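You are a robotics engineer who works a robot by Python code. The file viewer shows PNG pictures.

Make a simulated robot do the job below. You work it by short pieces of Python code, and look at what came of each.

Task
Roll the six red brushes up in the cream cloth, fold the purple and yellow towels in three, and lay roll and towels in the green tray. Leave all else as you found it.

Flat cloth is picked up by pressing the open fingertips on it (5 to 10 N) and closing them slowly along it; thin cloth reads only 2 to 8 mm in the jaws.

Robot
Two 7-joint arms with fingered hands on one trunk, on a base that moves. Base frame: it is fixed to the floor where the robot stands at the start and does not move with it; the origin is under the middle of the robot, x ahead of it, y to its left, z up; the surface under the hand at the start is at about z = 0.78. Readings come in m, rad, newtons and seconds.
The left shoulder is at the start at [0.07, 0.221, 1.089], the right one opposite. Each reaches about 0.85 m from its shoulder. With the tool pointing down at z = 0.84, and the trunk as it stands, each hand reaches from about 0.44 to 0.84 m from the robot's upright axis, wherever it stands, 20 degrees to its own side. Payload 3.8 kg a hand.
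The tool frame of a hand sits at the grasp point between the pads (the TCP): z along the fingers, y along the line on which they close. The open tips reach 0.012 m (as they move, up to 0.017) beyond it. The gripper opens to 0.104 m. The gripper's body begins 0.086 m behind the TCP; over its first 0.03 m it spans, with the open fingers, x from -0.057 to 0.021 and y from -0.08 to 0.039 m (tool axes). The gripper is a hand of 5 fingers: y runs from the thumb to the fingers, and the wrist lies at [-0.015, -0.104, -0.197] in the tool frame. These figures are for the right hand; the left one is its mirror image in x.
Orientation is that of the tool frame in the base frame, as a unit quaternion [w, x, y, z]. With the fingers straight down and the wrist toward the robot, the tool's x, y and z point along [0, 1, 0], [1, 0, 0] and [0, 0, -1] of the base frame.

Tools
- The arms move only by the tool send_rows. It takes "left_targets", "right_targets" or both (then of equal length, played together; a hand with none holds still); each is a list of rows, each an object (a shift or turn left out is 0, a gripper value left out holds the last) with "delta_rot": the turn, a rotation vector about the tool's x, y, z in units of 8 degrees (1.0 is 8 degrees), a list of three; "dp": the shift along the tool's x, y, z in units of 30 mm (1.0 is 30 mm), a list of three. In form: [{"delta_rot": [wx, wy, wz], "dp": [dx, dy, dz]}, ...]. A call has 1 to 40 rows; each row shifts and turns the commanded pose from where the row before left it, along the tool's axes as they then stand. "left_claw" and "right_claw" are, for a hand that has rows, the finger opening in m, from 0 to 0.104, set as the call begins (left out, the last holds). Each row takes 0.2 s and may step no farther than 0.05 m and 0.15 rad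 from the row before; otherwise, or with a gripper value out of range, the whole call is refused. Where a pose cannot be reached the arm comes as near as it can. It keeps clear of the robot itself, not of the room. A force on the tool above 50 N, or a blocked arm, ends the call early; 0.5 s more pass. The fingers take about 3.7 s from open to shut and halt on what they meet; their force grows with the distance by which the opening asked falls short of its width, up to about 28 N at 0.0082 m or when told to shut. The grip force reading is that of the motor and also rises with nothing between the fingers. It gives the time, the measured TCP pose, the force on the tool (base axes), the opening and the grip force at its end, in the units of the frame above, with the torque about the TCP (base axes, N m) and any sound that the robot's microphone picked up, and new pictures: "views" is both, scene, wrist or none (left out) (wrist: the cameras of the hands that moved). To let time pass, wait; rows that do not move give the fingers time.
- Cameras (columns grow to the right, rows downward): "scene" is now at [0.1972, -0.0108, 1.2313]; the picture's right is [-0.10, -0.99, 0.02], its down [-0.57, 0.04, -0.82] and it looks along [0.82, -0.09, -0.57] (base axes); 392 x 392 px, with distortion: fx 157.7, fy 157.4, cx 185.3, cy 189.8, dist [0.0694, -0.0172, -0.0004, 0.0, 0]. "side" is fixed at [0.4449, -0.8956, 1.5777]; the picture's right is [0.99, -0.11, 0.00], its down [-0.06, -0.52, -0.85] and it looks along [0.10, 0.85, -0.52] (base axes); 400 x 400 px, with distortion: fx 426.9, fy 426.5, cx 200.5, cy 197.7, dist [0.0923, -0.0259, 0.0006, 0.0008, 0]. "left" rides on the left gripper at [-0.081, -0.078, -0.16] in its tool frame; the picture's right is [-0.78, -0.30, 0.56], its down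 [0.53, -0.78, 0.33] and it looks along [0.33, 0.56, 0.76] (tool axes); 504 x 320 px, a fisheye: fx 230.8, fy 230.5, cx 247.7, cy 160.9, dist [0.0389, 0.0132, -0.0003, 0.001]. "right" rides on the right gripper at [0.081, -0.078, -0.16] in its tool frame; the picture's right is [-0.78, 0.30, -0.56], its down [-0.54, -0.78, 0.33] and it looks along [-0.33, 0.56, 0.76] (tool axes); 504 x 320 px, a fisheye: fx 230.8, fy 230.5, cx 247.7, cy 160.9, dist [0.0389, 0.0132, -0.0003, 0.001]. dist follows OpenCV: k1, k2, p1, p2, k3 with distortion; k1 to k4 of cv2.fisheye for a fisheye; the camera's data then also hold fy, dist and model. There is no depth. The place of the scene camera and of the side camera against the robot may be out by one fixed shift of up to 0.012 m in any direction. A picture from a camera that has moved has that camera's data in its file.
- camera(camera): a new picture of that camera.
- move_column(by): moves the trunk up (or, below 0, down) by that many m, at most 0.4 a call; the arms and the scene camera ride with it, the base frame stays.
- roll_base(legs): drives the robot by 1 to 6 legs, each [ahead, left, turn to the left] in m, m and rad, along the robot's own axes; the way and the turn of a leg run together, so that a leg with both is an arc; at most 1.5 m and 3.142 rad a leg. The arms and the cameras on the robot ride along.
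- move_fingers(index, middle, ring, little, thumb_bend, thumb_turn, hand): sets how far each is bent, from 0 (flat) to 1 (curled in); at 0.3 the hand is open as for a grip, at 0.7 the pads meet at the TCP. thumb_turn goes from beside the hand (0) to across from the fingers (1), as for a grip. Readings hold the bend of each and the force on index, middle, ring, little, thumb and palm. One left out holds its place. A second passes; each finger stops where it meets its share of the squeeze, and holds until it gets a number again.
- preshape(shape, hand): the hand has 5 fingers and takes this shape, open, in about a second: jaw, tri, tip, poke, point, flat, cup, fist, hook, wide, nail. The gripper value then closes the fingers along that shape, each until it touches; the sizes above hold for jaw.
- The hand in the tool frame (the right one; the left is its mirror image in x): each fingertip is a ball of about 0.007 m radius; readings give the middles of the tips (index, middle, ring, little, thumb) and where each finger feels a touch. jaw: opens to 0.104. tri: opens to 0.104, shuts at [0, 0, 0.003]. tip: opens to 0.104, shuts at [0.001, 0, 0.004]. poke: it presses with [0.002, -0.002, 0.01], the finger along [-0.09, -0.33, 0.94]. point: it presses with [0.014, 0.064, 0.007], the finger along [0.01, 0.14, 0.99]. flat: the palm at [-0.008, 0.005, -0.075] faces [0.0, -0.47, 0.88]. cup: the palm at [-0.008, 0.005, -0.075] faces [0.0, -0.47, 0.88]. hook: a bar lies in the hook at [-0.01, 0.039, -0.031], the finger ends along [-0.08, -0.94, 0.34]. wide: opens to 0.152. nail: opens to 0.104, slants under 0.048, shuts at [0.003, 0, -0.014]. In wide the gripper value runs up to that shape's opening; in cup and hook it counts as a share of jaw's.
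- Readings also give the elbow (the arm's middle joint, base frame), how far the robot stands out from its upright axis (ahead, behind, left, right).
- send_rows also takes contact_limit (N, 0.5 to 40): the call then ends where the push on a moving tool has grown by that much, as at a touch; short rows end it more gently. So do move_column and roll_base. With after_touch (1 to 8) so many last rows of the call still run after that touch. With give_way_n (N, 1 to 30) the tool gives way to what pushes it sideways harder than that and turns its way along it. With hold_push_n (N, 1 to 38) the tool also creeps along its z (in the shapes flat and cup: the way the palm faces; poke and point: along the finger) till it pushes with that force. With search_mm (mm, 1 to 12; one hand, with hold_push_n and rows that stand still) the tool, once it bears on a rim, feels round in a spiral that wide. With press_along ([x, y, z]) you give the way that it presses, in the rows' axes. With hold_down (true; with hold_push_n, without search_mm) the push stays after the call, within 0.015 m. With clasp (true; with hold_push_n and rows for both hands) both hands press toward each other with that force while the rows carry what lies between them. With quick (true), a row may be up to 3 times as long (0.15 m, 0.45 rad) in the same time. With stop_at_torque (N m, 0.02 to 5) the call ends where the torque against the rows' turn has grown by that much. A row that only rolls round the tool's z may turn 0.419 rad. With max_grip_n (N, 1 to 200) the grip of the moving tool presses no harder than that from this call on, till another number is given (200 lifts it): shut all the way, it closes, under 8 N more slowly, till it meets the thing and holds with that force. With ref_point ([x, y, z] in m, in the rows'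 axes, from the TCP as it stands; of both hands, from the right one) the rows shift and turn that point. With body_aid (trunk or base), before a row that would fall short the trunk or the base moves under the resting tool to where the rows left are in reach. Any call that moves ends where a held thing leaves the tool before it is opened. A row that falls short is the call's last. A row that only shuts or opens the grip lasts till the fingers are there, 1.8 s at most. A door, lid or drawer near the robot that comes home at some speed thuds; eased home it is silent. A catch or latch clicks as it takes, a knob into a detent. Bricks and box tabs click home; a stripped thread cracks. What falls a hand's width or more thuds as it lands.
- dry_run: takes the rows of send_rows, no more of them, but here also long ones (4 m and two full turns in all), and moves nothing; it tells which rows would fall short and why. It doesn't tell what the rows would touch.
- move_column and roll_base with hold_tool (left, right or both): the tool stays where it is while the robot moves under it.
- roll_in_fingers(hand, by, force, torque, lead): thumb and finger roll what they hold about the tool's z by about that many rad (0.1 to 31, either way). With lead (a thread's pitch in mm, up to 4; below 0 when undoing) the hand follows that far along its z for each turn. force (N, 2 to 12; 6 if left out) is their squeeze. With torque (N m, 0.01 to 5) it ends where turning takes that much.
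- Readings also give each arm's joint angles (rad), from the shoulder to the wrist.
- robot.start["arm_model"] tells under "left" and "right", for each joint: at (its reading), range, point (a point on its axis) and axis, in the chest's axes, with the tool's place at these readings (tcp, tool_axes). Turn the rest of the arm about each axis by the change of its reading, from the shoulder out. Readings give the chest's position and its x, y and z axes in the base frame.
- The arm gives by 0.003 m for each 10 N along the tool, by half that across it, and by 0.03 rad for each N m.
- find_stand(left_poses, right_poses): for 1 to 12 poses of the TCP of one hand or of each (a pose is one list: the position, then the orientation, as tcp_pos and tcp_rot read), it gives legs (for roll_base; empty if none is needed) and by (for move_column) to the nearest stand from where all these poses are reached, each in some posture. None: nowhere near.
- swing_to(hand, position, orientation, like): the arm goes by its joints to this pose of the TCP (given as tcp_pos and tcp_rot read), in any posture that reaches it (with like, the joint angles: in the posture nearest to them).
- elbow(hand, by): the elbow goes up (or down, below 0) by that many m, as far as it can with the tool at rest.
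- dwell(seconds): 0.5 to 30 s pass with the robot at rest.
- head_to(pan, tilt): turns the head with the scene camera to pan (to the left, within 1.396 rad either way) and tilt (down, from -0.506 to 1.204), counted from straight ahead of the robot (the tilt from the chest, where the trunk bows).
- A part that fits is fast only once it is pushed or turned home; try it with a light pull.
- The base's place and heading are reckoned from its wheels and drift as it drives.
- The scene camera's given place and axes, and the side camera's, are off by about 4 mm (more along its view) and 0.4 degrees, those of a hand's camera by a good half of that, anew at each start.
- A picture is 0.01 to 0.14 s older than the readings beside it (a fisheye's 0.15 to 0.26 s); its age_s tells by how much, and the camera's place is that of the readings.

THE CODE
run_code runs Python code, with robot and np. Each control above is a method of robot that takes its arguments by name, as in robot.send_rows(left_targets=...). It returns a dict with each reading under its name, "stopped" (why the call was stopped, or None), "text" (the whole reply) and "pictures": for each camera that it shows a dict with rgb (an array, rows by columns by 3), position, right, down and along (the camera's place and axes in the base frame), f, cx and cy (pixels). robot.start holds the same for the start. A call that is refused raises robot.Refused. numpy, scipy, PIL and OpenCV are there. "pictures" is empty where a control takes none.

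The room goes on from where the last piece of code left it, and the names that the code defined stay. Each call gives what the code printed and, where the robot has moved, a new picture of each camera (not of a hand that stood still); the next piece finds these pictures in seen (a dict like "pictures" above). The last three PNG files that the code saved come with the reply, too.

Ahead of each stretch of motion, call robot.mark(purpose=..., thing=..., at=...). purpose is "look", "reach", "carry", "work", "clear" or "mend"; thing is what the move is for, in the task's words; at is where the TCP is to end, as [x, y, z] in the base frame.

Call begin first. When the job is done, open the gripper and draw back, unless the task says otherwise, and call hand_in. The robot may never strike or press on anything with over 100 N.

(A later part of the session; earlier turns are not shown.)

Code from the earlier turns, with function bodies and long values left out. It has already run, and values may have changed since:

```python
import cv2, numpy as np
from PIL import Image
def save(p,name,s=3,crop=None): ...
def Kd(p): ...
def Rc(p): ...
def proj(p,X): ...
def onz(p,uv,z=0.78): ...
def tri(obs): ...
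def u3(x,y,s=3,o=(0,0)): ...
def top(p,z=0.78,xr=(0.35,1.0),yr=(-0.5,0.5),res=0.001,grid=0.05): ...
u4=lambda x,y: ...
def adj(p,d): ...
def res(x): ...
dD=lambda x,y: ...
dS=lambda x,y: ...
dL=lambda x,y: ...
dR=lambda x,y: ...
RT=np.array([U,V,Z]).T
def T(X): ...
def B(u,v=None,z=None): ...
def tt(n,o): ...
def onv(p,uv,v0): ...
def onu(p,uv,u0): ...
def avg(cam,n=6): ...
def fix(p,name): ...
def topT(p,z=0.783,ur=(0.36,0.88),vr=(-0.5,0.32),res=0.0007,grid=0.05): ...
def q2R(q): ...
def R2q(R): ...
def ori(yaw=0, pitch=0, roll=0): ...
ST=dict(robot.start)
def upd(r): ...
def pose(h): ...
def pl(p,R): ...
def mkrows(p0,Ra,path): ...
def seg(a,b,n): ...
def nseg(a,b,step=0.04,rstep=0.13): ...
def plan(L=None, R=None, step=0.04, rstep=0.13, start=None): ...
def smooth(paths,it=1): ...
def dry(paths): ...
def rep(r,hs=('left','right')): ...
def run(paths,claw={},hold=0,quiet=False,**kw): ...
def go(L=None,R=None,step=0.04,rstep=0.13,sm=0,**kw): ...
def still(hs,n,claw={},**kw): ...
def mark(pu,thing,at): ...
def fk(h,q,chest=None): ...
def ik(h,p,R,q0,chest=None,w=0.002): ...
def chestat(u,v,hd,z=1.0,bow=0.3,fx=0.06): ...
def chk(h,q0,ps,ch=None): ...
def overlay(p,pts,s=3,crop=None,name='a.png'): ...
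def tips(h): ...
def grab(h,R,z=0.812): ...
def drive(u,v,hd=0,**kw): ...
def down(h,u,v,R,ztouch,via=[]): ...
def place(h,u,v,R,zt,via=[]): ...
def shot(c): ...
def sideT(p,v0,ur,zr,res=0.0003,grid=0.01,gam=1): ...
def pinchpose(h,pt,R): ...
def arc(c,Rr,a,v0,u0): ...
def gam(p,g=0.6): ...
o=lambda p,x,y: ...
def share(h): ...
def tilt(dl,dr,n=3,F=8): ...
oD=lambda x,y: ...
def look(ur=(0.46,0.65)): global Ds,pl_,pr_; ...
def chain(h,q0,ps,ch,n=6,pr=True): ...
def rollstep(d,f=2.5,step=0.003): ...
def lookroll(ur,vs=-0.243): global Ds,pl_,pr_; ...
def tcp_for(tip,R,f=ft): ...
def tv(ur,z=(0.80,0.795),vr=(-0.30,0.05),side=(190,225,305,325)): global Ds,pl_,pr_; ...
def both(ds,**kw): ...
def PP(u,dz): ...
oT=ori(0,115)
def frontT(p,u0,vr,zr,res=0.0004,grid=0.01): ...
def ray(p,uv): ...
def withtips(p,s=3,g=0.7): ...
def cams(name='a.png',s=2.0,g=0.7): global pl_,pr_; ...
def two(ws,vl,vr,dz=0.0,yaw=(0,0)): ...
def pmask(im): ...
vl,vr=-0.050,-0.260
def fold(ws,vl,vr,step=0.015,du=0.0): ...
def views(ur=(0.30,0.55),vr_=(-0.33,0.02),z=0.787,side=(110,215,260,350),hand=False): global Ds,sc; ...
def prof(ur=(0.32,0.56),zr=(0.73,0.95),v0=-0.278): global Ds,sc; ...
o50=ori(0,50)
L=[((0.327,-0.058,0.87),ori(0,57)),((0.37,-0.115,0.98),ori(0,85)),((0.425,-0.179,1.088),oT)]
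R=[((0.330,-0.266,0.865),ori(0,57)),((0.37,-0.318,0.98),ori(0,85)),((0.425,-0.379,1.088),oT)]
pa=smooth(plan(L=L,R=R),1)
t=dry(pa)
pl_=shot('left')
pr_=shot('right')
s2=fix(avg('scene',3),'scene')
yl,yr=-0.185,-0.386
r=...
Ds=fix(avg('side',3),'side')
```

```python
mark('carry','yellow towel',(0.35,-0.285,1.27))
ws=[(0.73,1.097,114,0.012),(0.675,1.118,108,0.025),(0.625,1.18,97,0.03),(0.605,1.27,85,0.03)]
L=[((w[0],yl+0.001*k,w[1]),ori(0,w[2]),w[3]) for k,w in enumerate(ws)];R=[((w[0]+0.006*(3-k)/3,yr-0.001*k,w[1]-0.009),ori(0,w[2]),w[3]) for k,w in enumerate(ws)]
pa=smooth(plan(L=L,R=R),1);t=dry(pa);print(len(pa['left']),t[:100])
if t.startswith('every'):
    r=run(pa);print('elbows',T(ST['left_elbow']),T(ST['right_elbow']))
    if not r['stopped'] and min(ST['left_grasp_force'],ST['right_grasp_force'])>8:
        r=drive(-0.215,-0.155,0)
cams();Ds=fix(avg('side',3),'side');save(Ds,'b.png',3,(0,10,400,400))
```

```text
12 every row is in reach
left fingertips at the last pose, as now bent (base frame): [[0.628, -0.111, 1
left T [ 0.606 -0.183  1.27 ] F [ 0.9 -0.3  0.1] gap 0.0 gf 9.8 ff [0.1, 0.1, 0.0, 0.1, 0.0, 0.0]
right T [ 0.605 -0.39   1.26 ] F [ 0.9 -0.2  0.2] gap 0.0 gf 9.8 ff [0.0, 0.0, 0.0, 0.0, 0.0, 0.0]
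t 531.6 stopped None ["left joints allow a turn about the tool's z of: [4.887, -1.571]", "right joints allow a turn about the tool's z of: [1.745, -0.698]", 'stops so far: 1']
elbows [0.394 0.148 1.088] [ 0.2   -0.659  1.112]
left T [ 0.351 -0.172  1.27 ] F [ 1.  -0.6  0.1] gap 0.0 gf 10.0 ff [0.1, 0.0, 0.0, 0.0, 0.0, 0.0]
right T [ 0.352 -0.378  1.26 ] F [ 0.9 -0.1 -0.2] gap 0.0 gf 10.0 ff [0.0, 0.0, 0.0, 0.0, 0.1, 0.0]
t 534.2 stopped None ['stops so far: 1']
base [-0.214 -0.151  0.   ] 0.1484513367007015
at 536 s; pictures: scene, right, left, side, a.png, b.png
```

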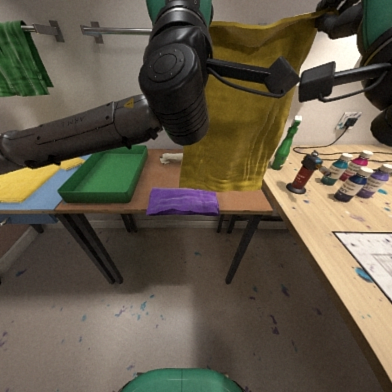

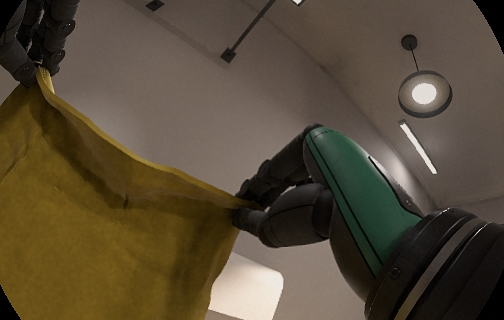

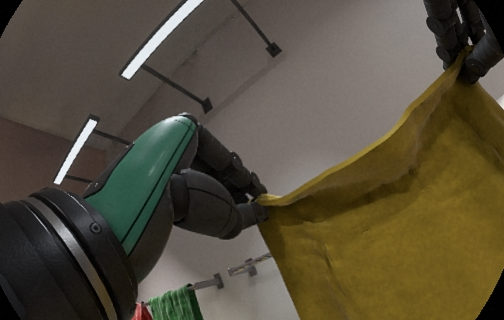

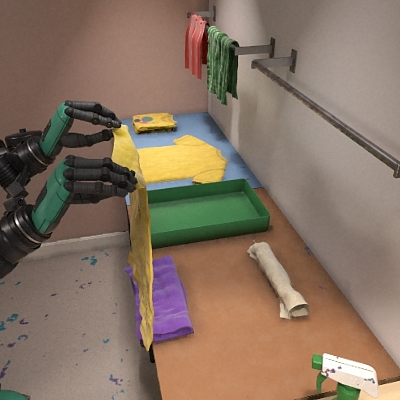

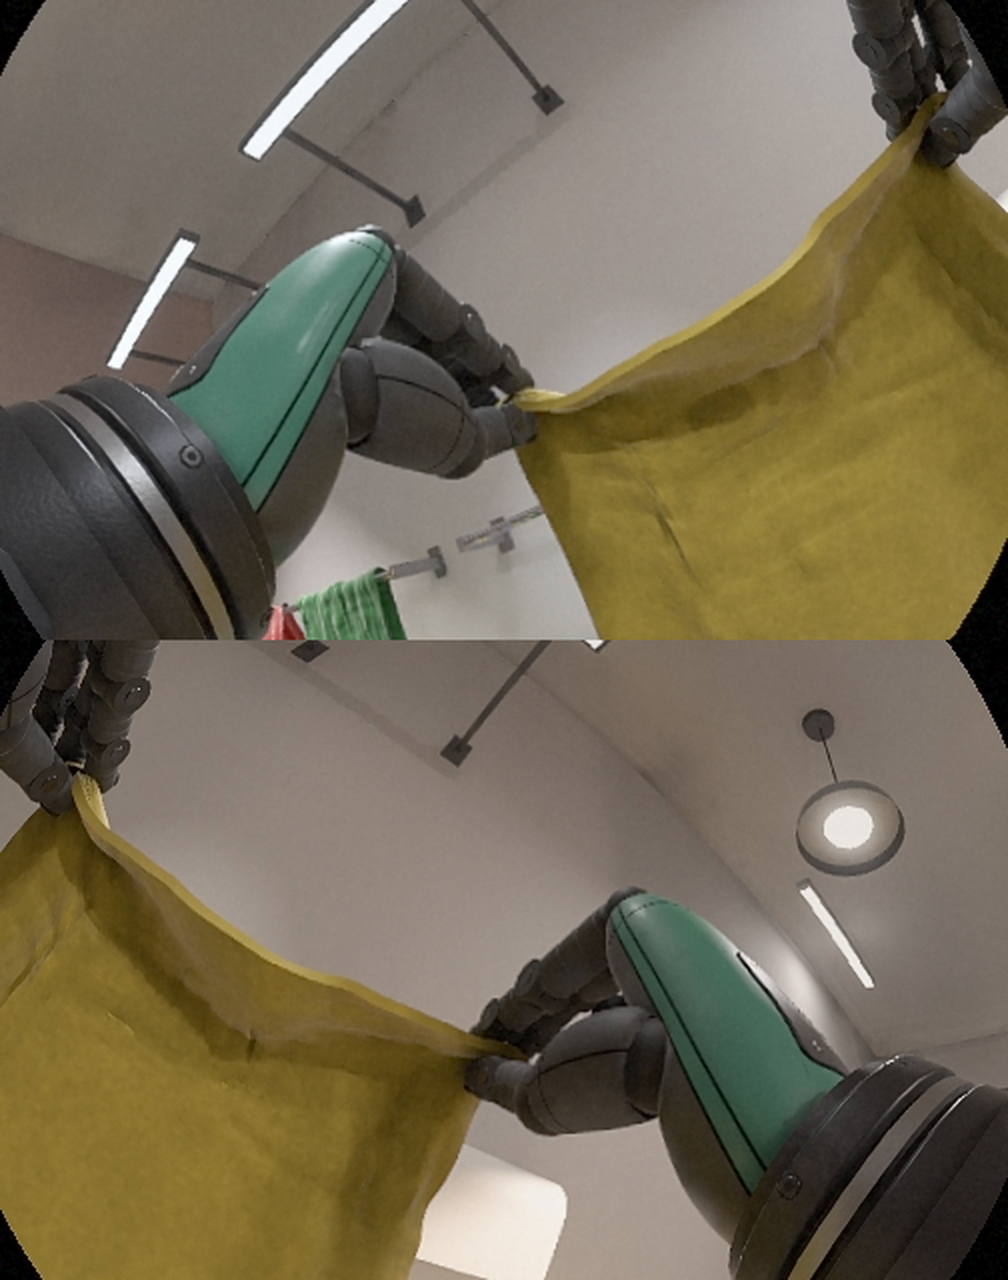

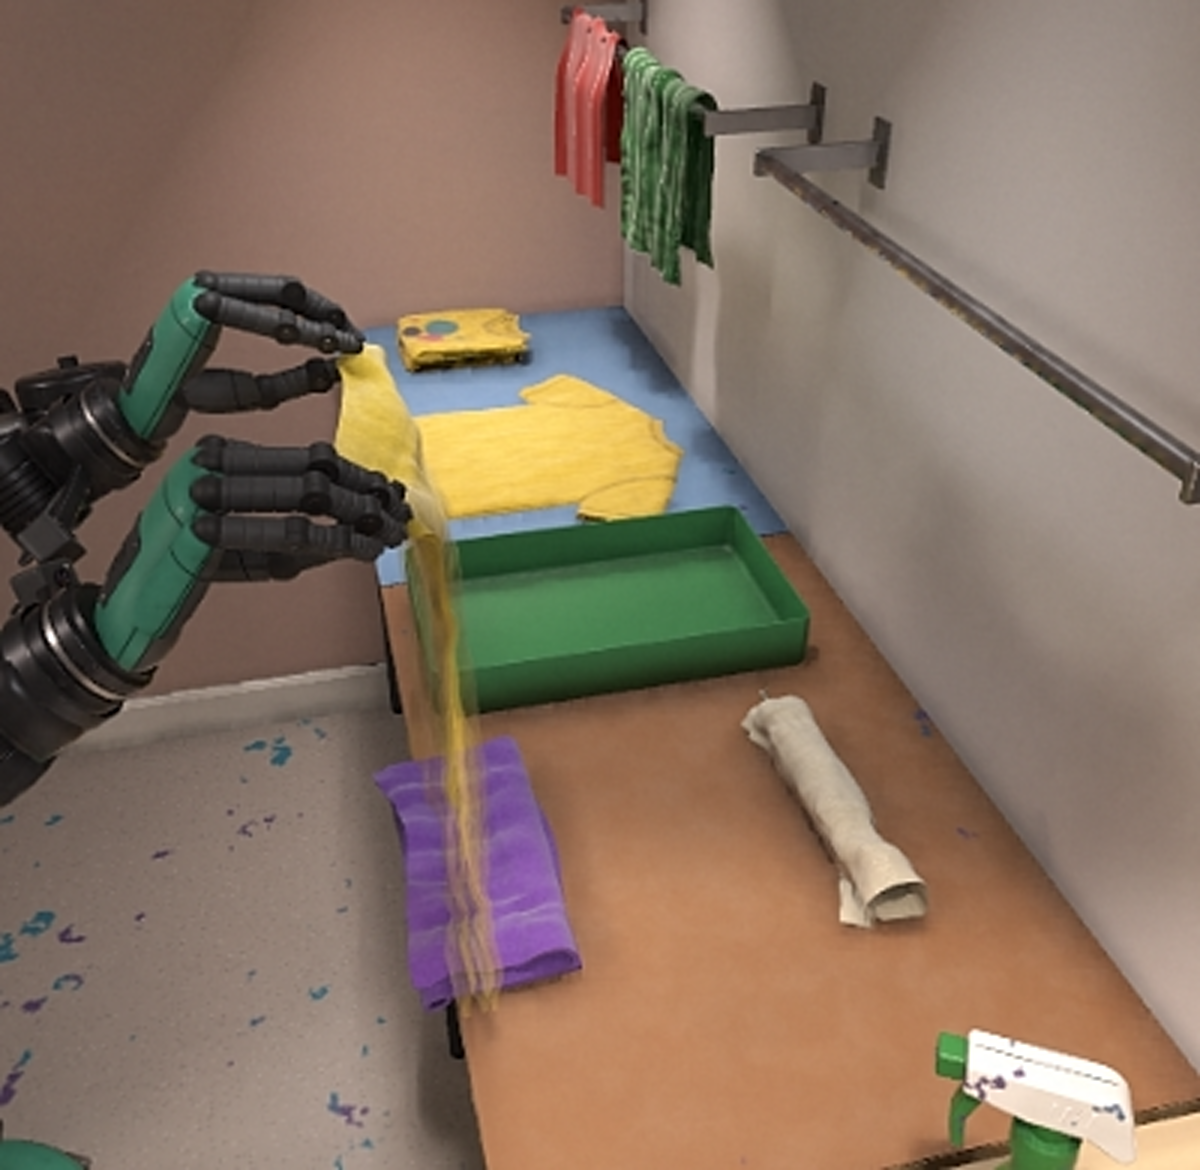

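```python
mark('work','yellow towel',(0.36,-0.155,0.835))
vl,vr=-0.052,-0.259
L=[((0.42,-0.11,1.262),ori(0,68),0.02),((0.485,vl,1.232),ori(0,48),0.02)];R=[((0.42,-0.317,1.252),ori(0,68),0.02),((0.485,vr,1.222),ori(0,48),0.02)]
pa=smooth(plan(L=L,R=R),1);t=dry(pa);print(len(pa['left']),t[:100])
if t.startswith('every'):
    r=run(pa);print('elbows',T(ST['left_elbow']),T(ST['right_elbow']))
def ymask(im):
    a=im.astype(float);return (a[...,1]>a[...,2]*1.75)&(a[...,0]>a[...,2]*1.9)&(a[...,1]>a[...,0]*0.72)
def swing(n):
    o=[]
    for i in range(n):
        rr=robot.camera(camera='side');d=fix(rr['pictures']['side'],'side')
        m=ymask(d['rgb']);m[:250]=0;y2,x2=np.nonzero(m)
        if len(y2)==0: continue
        j=np.argmax(y2);v=ray(d,(x2[j],y2[j]+0.5));P=T(d['position']);vv=v@RT;X=P+vv*(-0.275-P[1])/vv[1];o.append(X[[0,2]].round(3).tolist())
    print(o)
swing(14)
```

```text
10 every row is in reach
left fingertips at the last pose, as now bent (base frame): [[0.493, 0.004, 1.
left T [ 0.484 -0.052  1.233] F [ 0.7 -0.3 -0.2] gap 0.0 gf 9.5 ff [0.0, 0.0, 0.0, 0.0, 0.0, 0.1]
right T [ 0.484 -0.259  1.222] F [ 0.7 -0.1  0. ] gap 0.0 gf 9.7 ff [0.0, 0.0, 0.0, 0.0, 0.0, 0.0]
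t 539.3 stopped None ["left joints allow a turn about the tool's z of: [2.094, -1.92]", "right joints allow a turn about the tool's z of: [1.92, -2.094]", 'stops so far: 1']
elbows [0.119 0.197 1.11 ] [ 0.086 -0.531  1.182]
[[0.882, 0.399], [0.898, 0.399], [0.898, 0.399], [0.824, 0.405], [0.815, 0.403], [0.856, 0.403], [0.882, 0.399], [0.815, 0.403], [0.815, 0.403], [0.824, 0.405], [0.815, 0.403], [0.888, 0.402], [0.815, 0.403], [0.818, 0.402]]
at 541 s; pictures: scene, right, left, side
```

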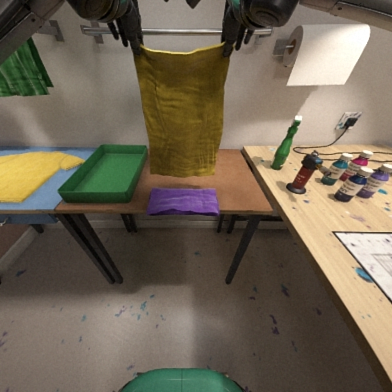

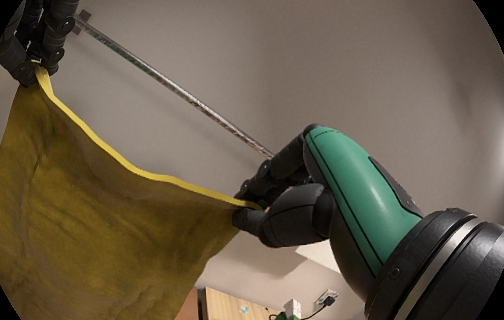

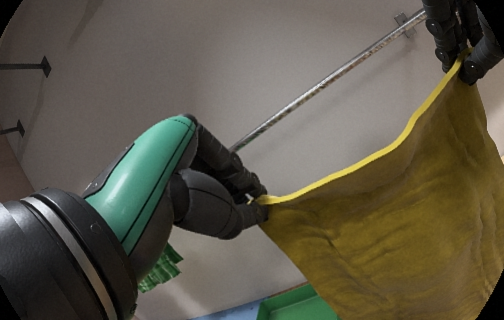

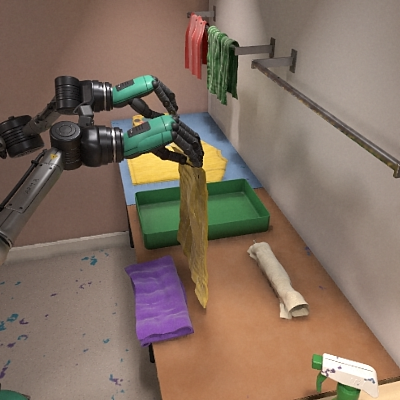

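```python
def swing(n):
    o=[]
    for i in range(n):
        rr=robot.camera(camera='side');d=fix(rr['pictures']['side'],'side')
        m=ymask(d['rgb']);m[:250]=0;m[335:]=0;m[:,245:]=0;m[:,:165]=0;m=cv2.morphologyEx(m.astype(np.uint8),cv2.MORPH_OPEN,np.ones((2,2),np.uint8))>0;y2,x2=np.nonzero(m)
        if len(y2)==0: continue
        j=np.argmax(y2);v=ray(d,(x2[j],y2[j]));P=T(d['position']);vv=v@RT;X=P+vv*(-0.275-P[1])/vv[1];o.append(X[[0,2]].round(3).tolist())
    print(o)
r=upd(robot.dwell(seconds=3.0));swing(10)
sc=fix(avg('scene',3),'scene');Ds=fix(avg('side',3),'side')
Image.fromarray(np.hstack([frontT(gam(sc,0.8),0.49,(-0.33,0.02),(0.76,1.26),0.0005,0.01),np.vstack([topT(gam(sc,0.8),0.79,(0.30,0.55),(-0.33,0.02),0.0005,0.01),topT(gam(Ds,0.8),0.79,(0.30,0.55),(-0.33,0.02),0.0005,0.01)])[:1000]])).save('a.png')
save(gam(sc,0.8),'b.png',10,(135,155,235,225));save(Ds,'c.png',8,(120,225,230,350))
```

```text
[[0.501, 0.853], [0.501, 0.853], [0.501, 0.853], [0.501, 0.853], [0.501, 0.856], [0.501, 0.856], [0.501, 0.853], [0.501, 0.853], [0.501, 0.856], [0.501, 0.853]]
at 546 s; pictures: scene, side, a.png, b.png, c.png
```

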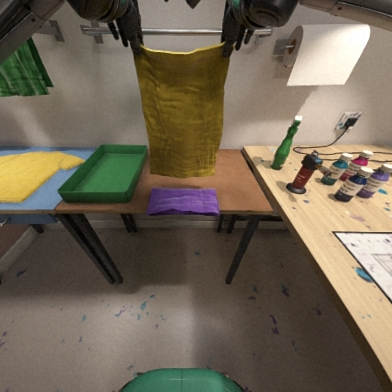

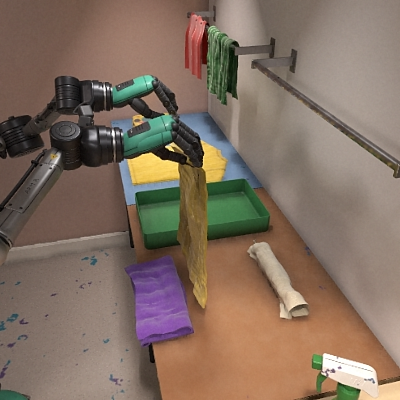

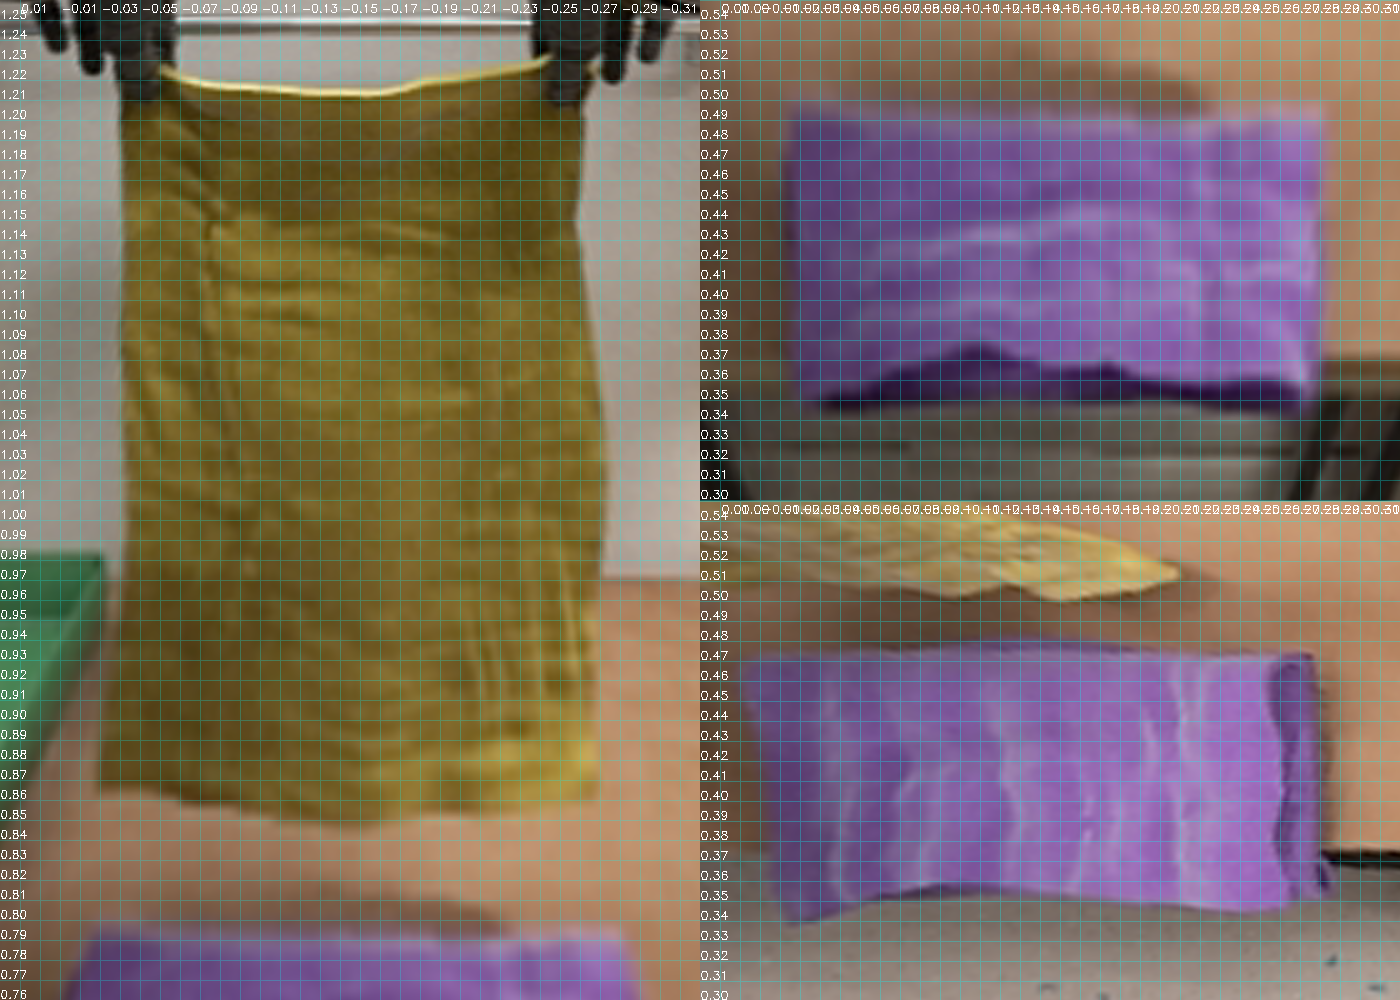

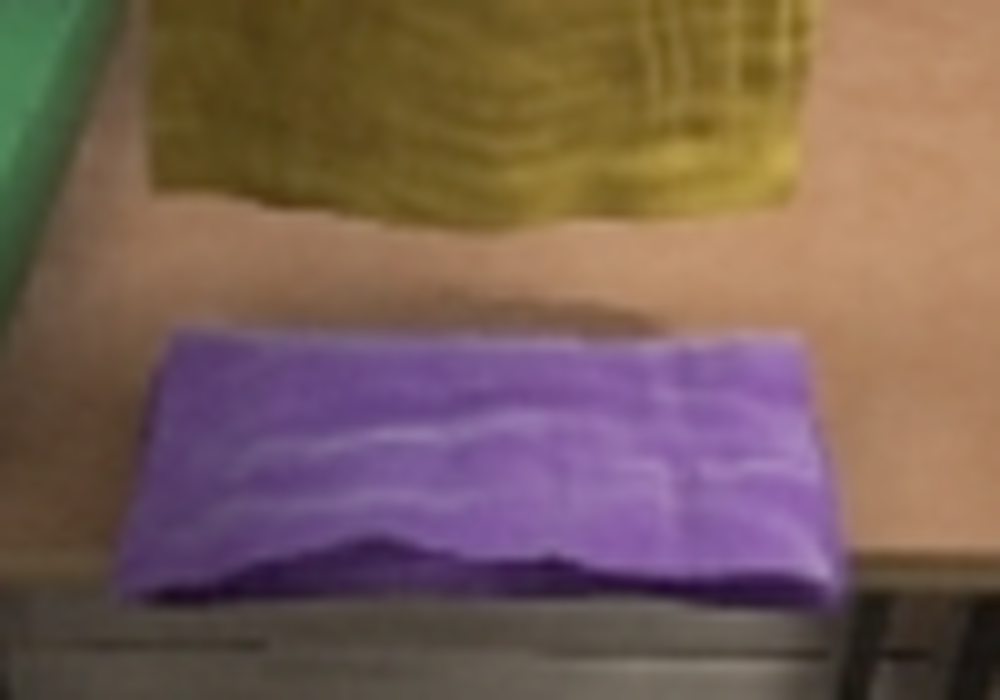

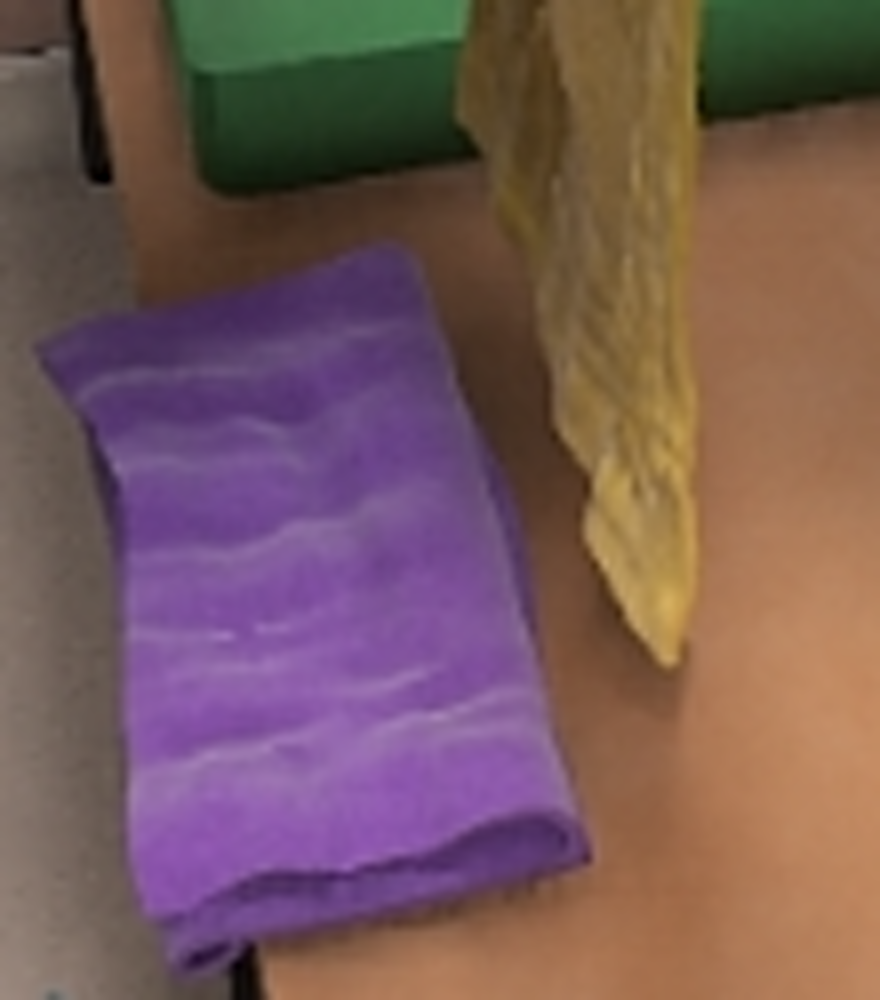

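```python
zl0,zr0=0.810,0.799
pa=smooth(plan(**fold([(0.474,0.392,47,),(0.462,0.377,46),(0.44,0.364,45),(0.40,0.343,42),(0.365,0.308,38)],vl,vr,step=0.011)),1)
r=run(pa);print('elbows',T(ST['left_elbow']),T(ST['right_elbow']))
def prof(ur=(0.32,0.56),zr=(0.73,0.95),v0=-0.278,z=0.805):
    global Ds,sc
    Ds=fix(avg('side',6),'side');sc=fix(avg('scene',3),'scene')
    Image.fromarray(sideT(gam(Ds,0.8),v0,ur,zr,0.00022,0.01)).save('a.png')
    Image.fromarray(np.vstack([topT(gam(sc,0.7),0.785,(0.30,0.52),(-0.33,0.02),0.0004,0.01),topT(gam(Ds,0.8),z,(0.30,0.52),(-0.33,0.02),0.0004,0.01)])).save('b.png')
prof()
```

```text
left T [ 0.365 -0.052  1.117] F [ 0.7 -0.3 -0.2] gap 0.0 gf 10.0 ff [0.0, 0.0, 0.0, 0.0, 0.0, 0.0]
right T [ 0.365 -0.259  1.107] F [ 0.7 -0.4  0. ] gap 0.0 gf 10.0 ff [0.0, 0.1, 0.0, 0.0, 0.0, 0.0]
t 550.6 stopped None ["left joints allow a turn about the tool's z of: [4.014, -1.745]", "right joints allow a turn about the tool's z of: [1.745, -4.014]", 'stops so far: 1']
elbows [0.085 0.252 1.069] [ 0.051 -0.583  1.157]
at 551 s; pictures: scene, right, left, side, a.png, b.png
```

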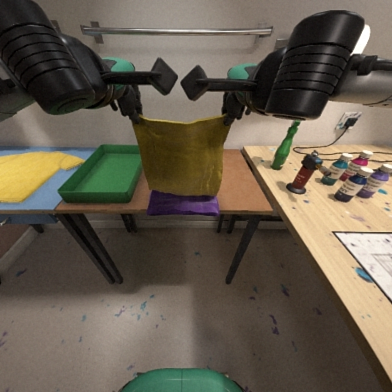

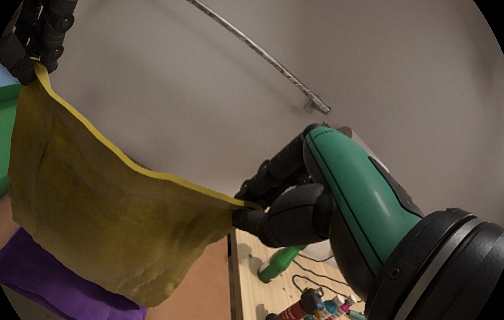

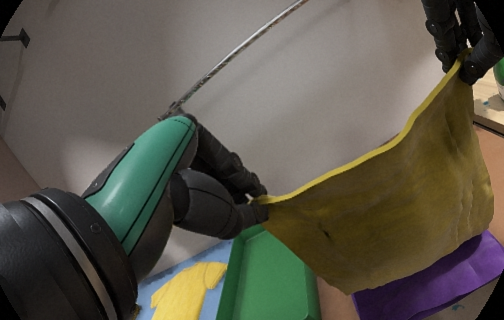

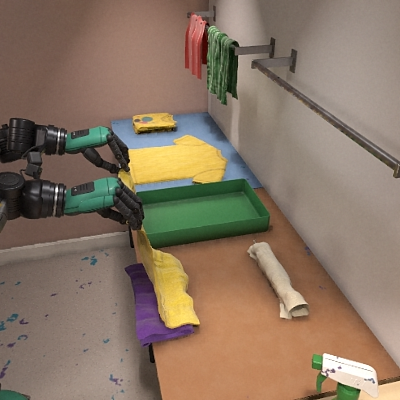

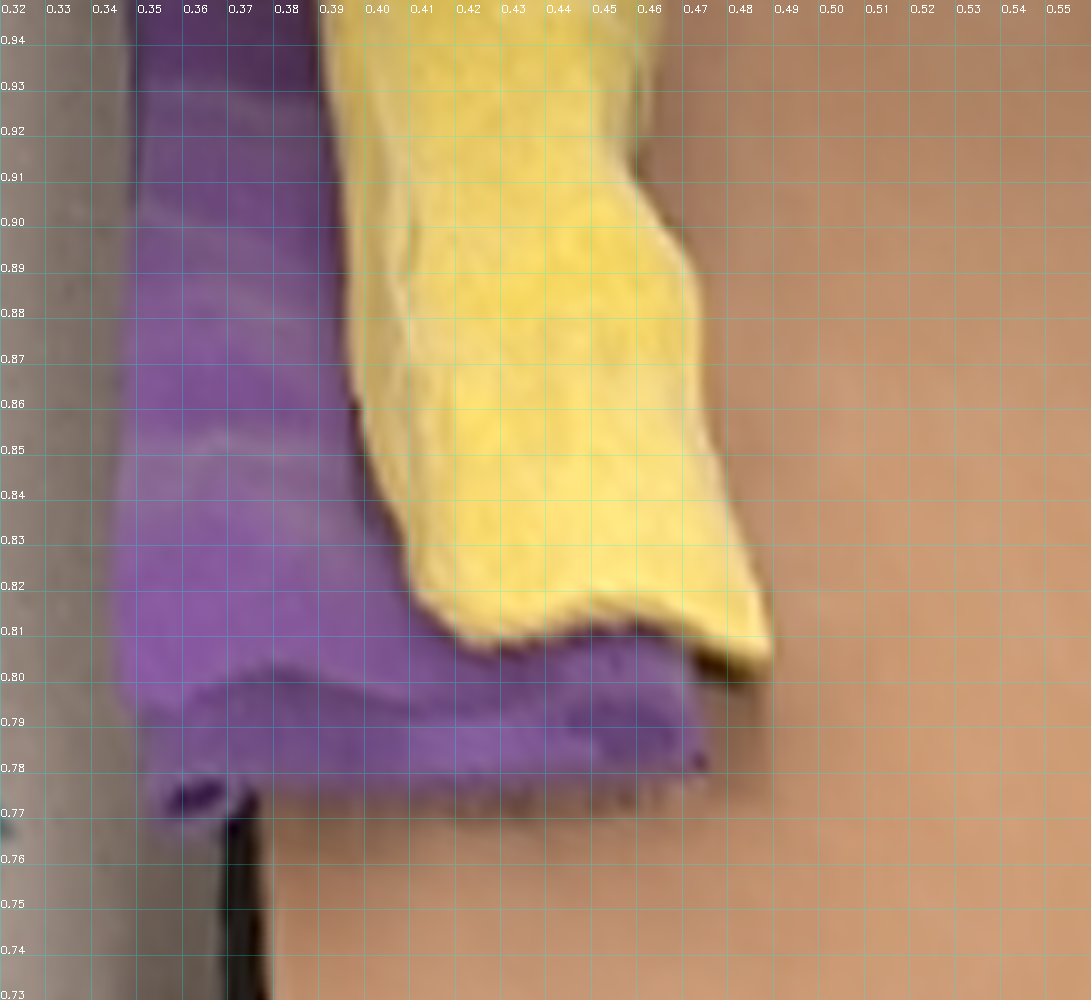

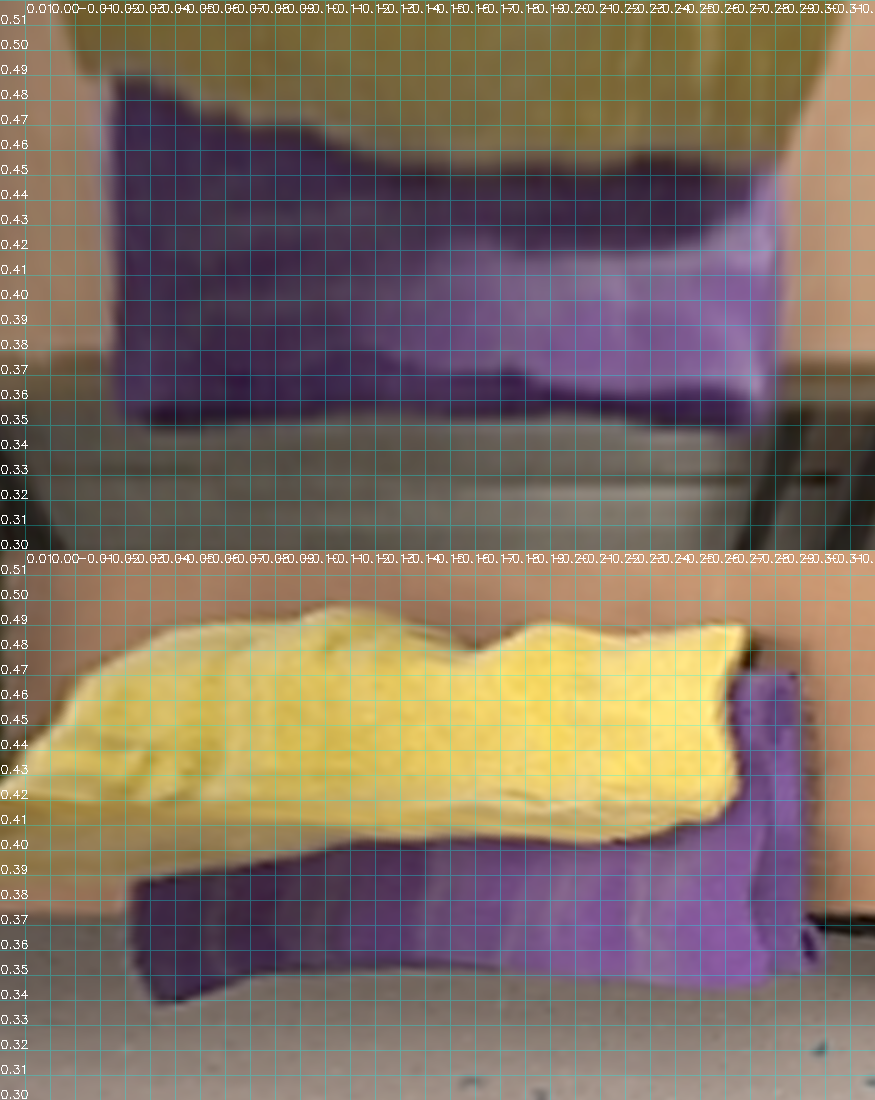

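```python
Ds=fix(avg('side',8),'side');save(gam(Ds,1.1),'a.png',10,(115,225,215,345))
cams('c.png',2.2)
```

```text
at 551 s; pictures: a.png, c.png
```

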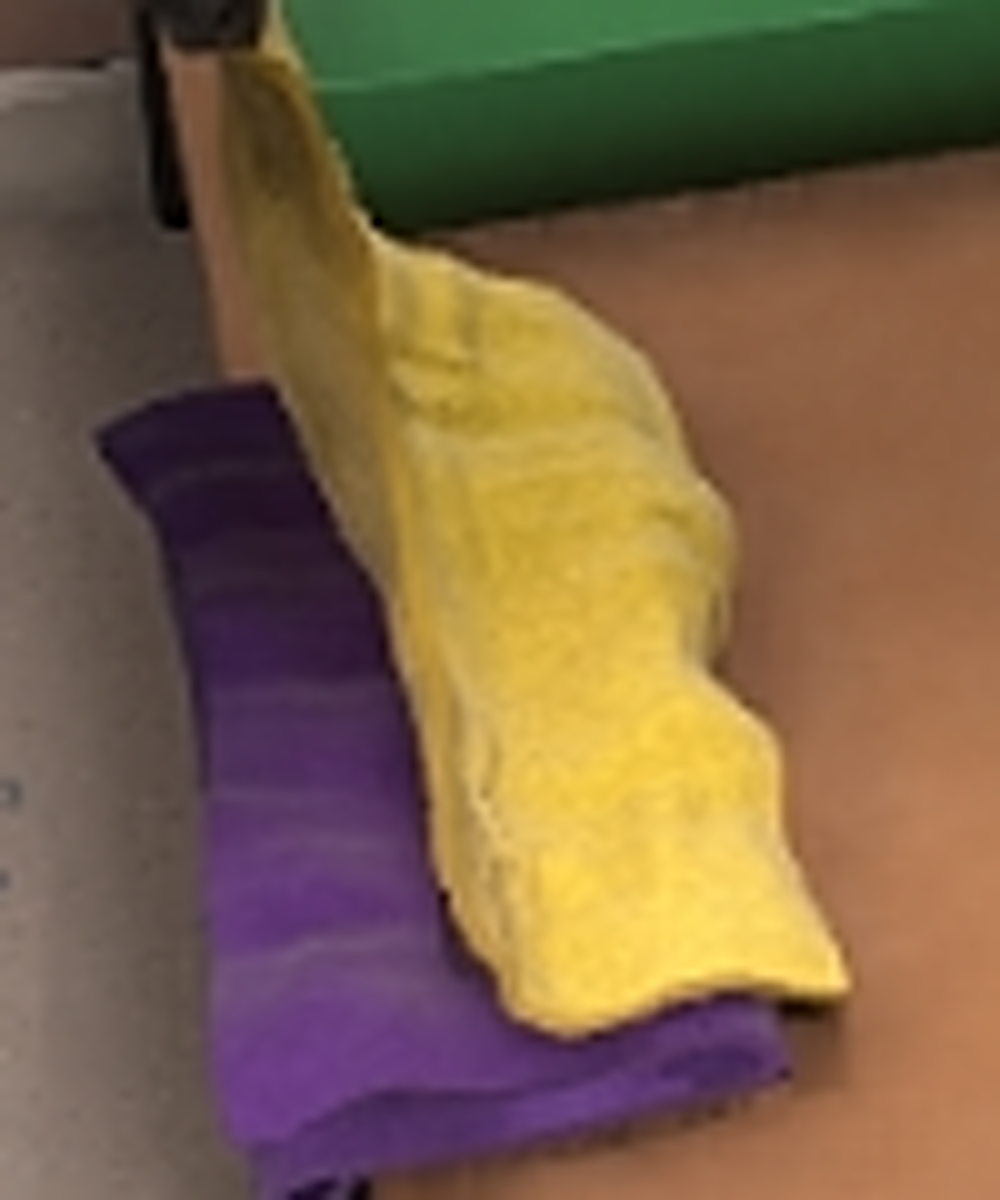

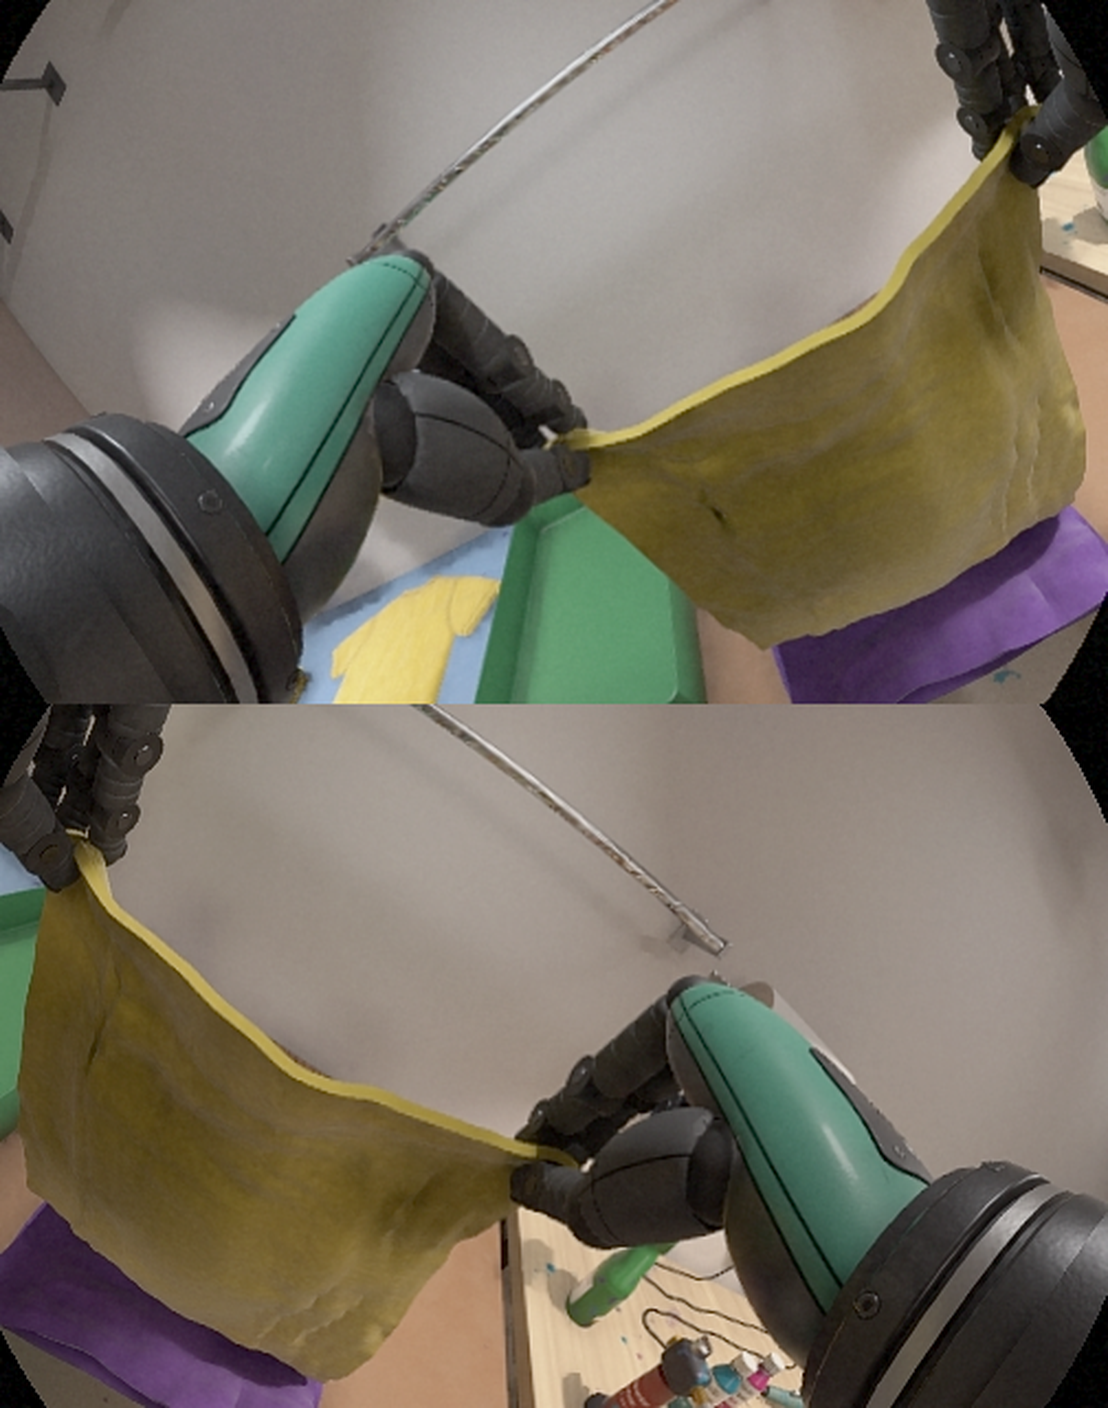

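```python
r=go(**fold([(0.350,0.326,36)],vl,vr,step=0.006))
prof();save(gam(Ds,1.1),'c.png',10,(115,225,215,345))
```

```text
left T [ 0.35  -0.052  1.137] F [ 0.6 -0.1 -0.1] gap 0.0 gf 9.5 ff [0.0, 0.1, 0.1, 0.0, 0.1, 0.1]
right T [ 0.35  -0.26   1.125] F [ 0.6 -0.2 -0.1] gap 0.0 gf 9.7 ff [0.1, 0.0, 0.0, 0.0, 0.1, 0.1]
t 552.5 stopped None ["left joints allow a turn about the tool's z of: [4.014, -1.745]", "right joints allow a turn about the tool's z of: [1.745, -4.014]", 'stops so far: 1']
at 553 s; pictures: scene, right, left, side, a.png, b.png, c.png
```

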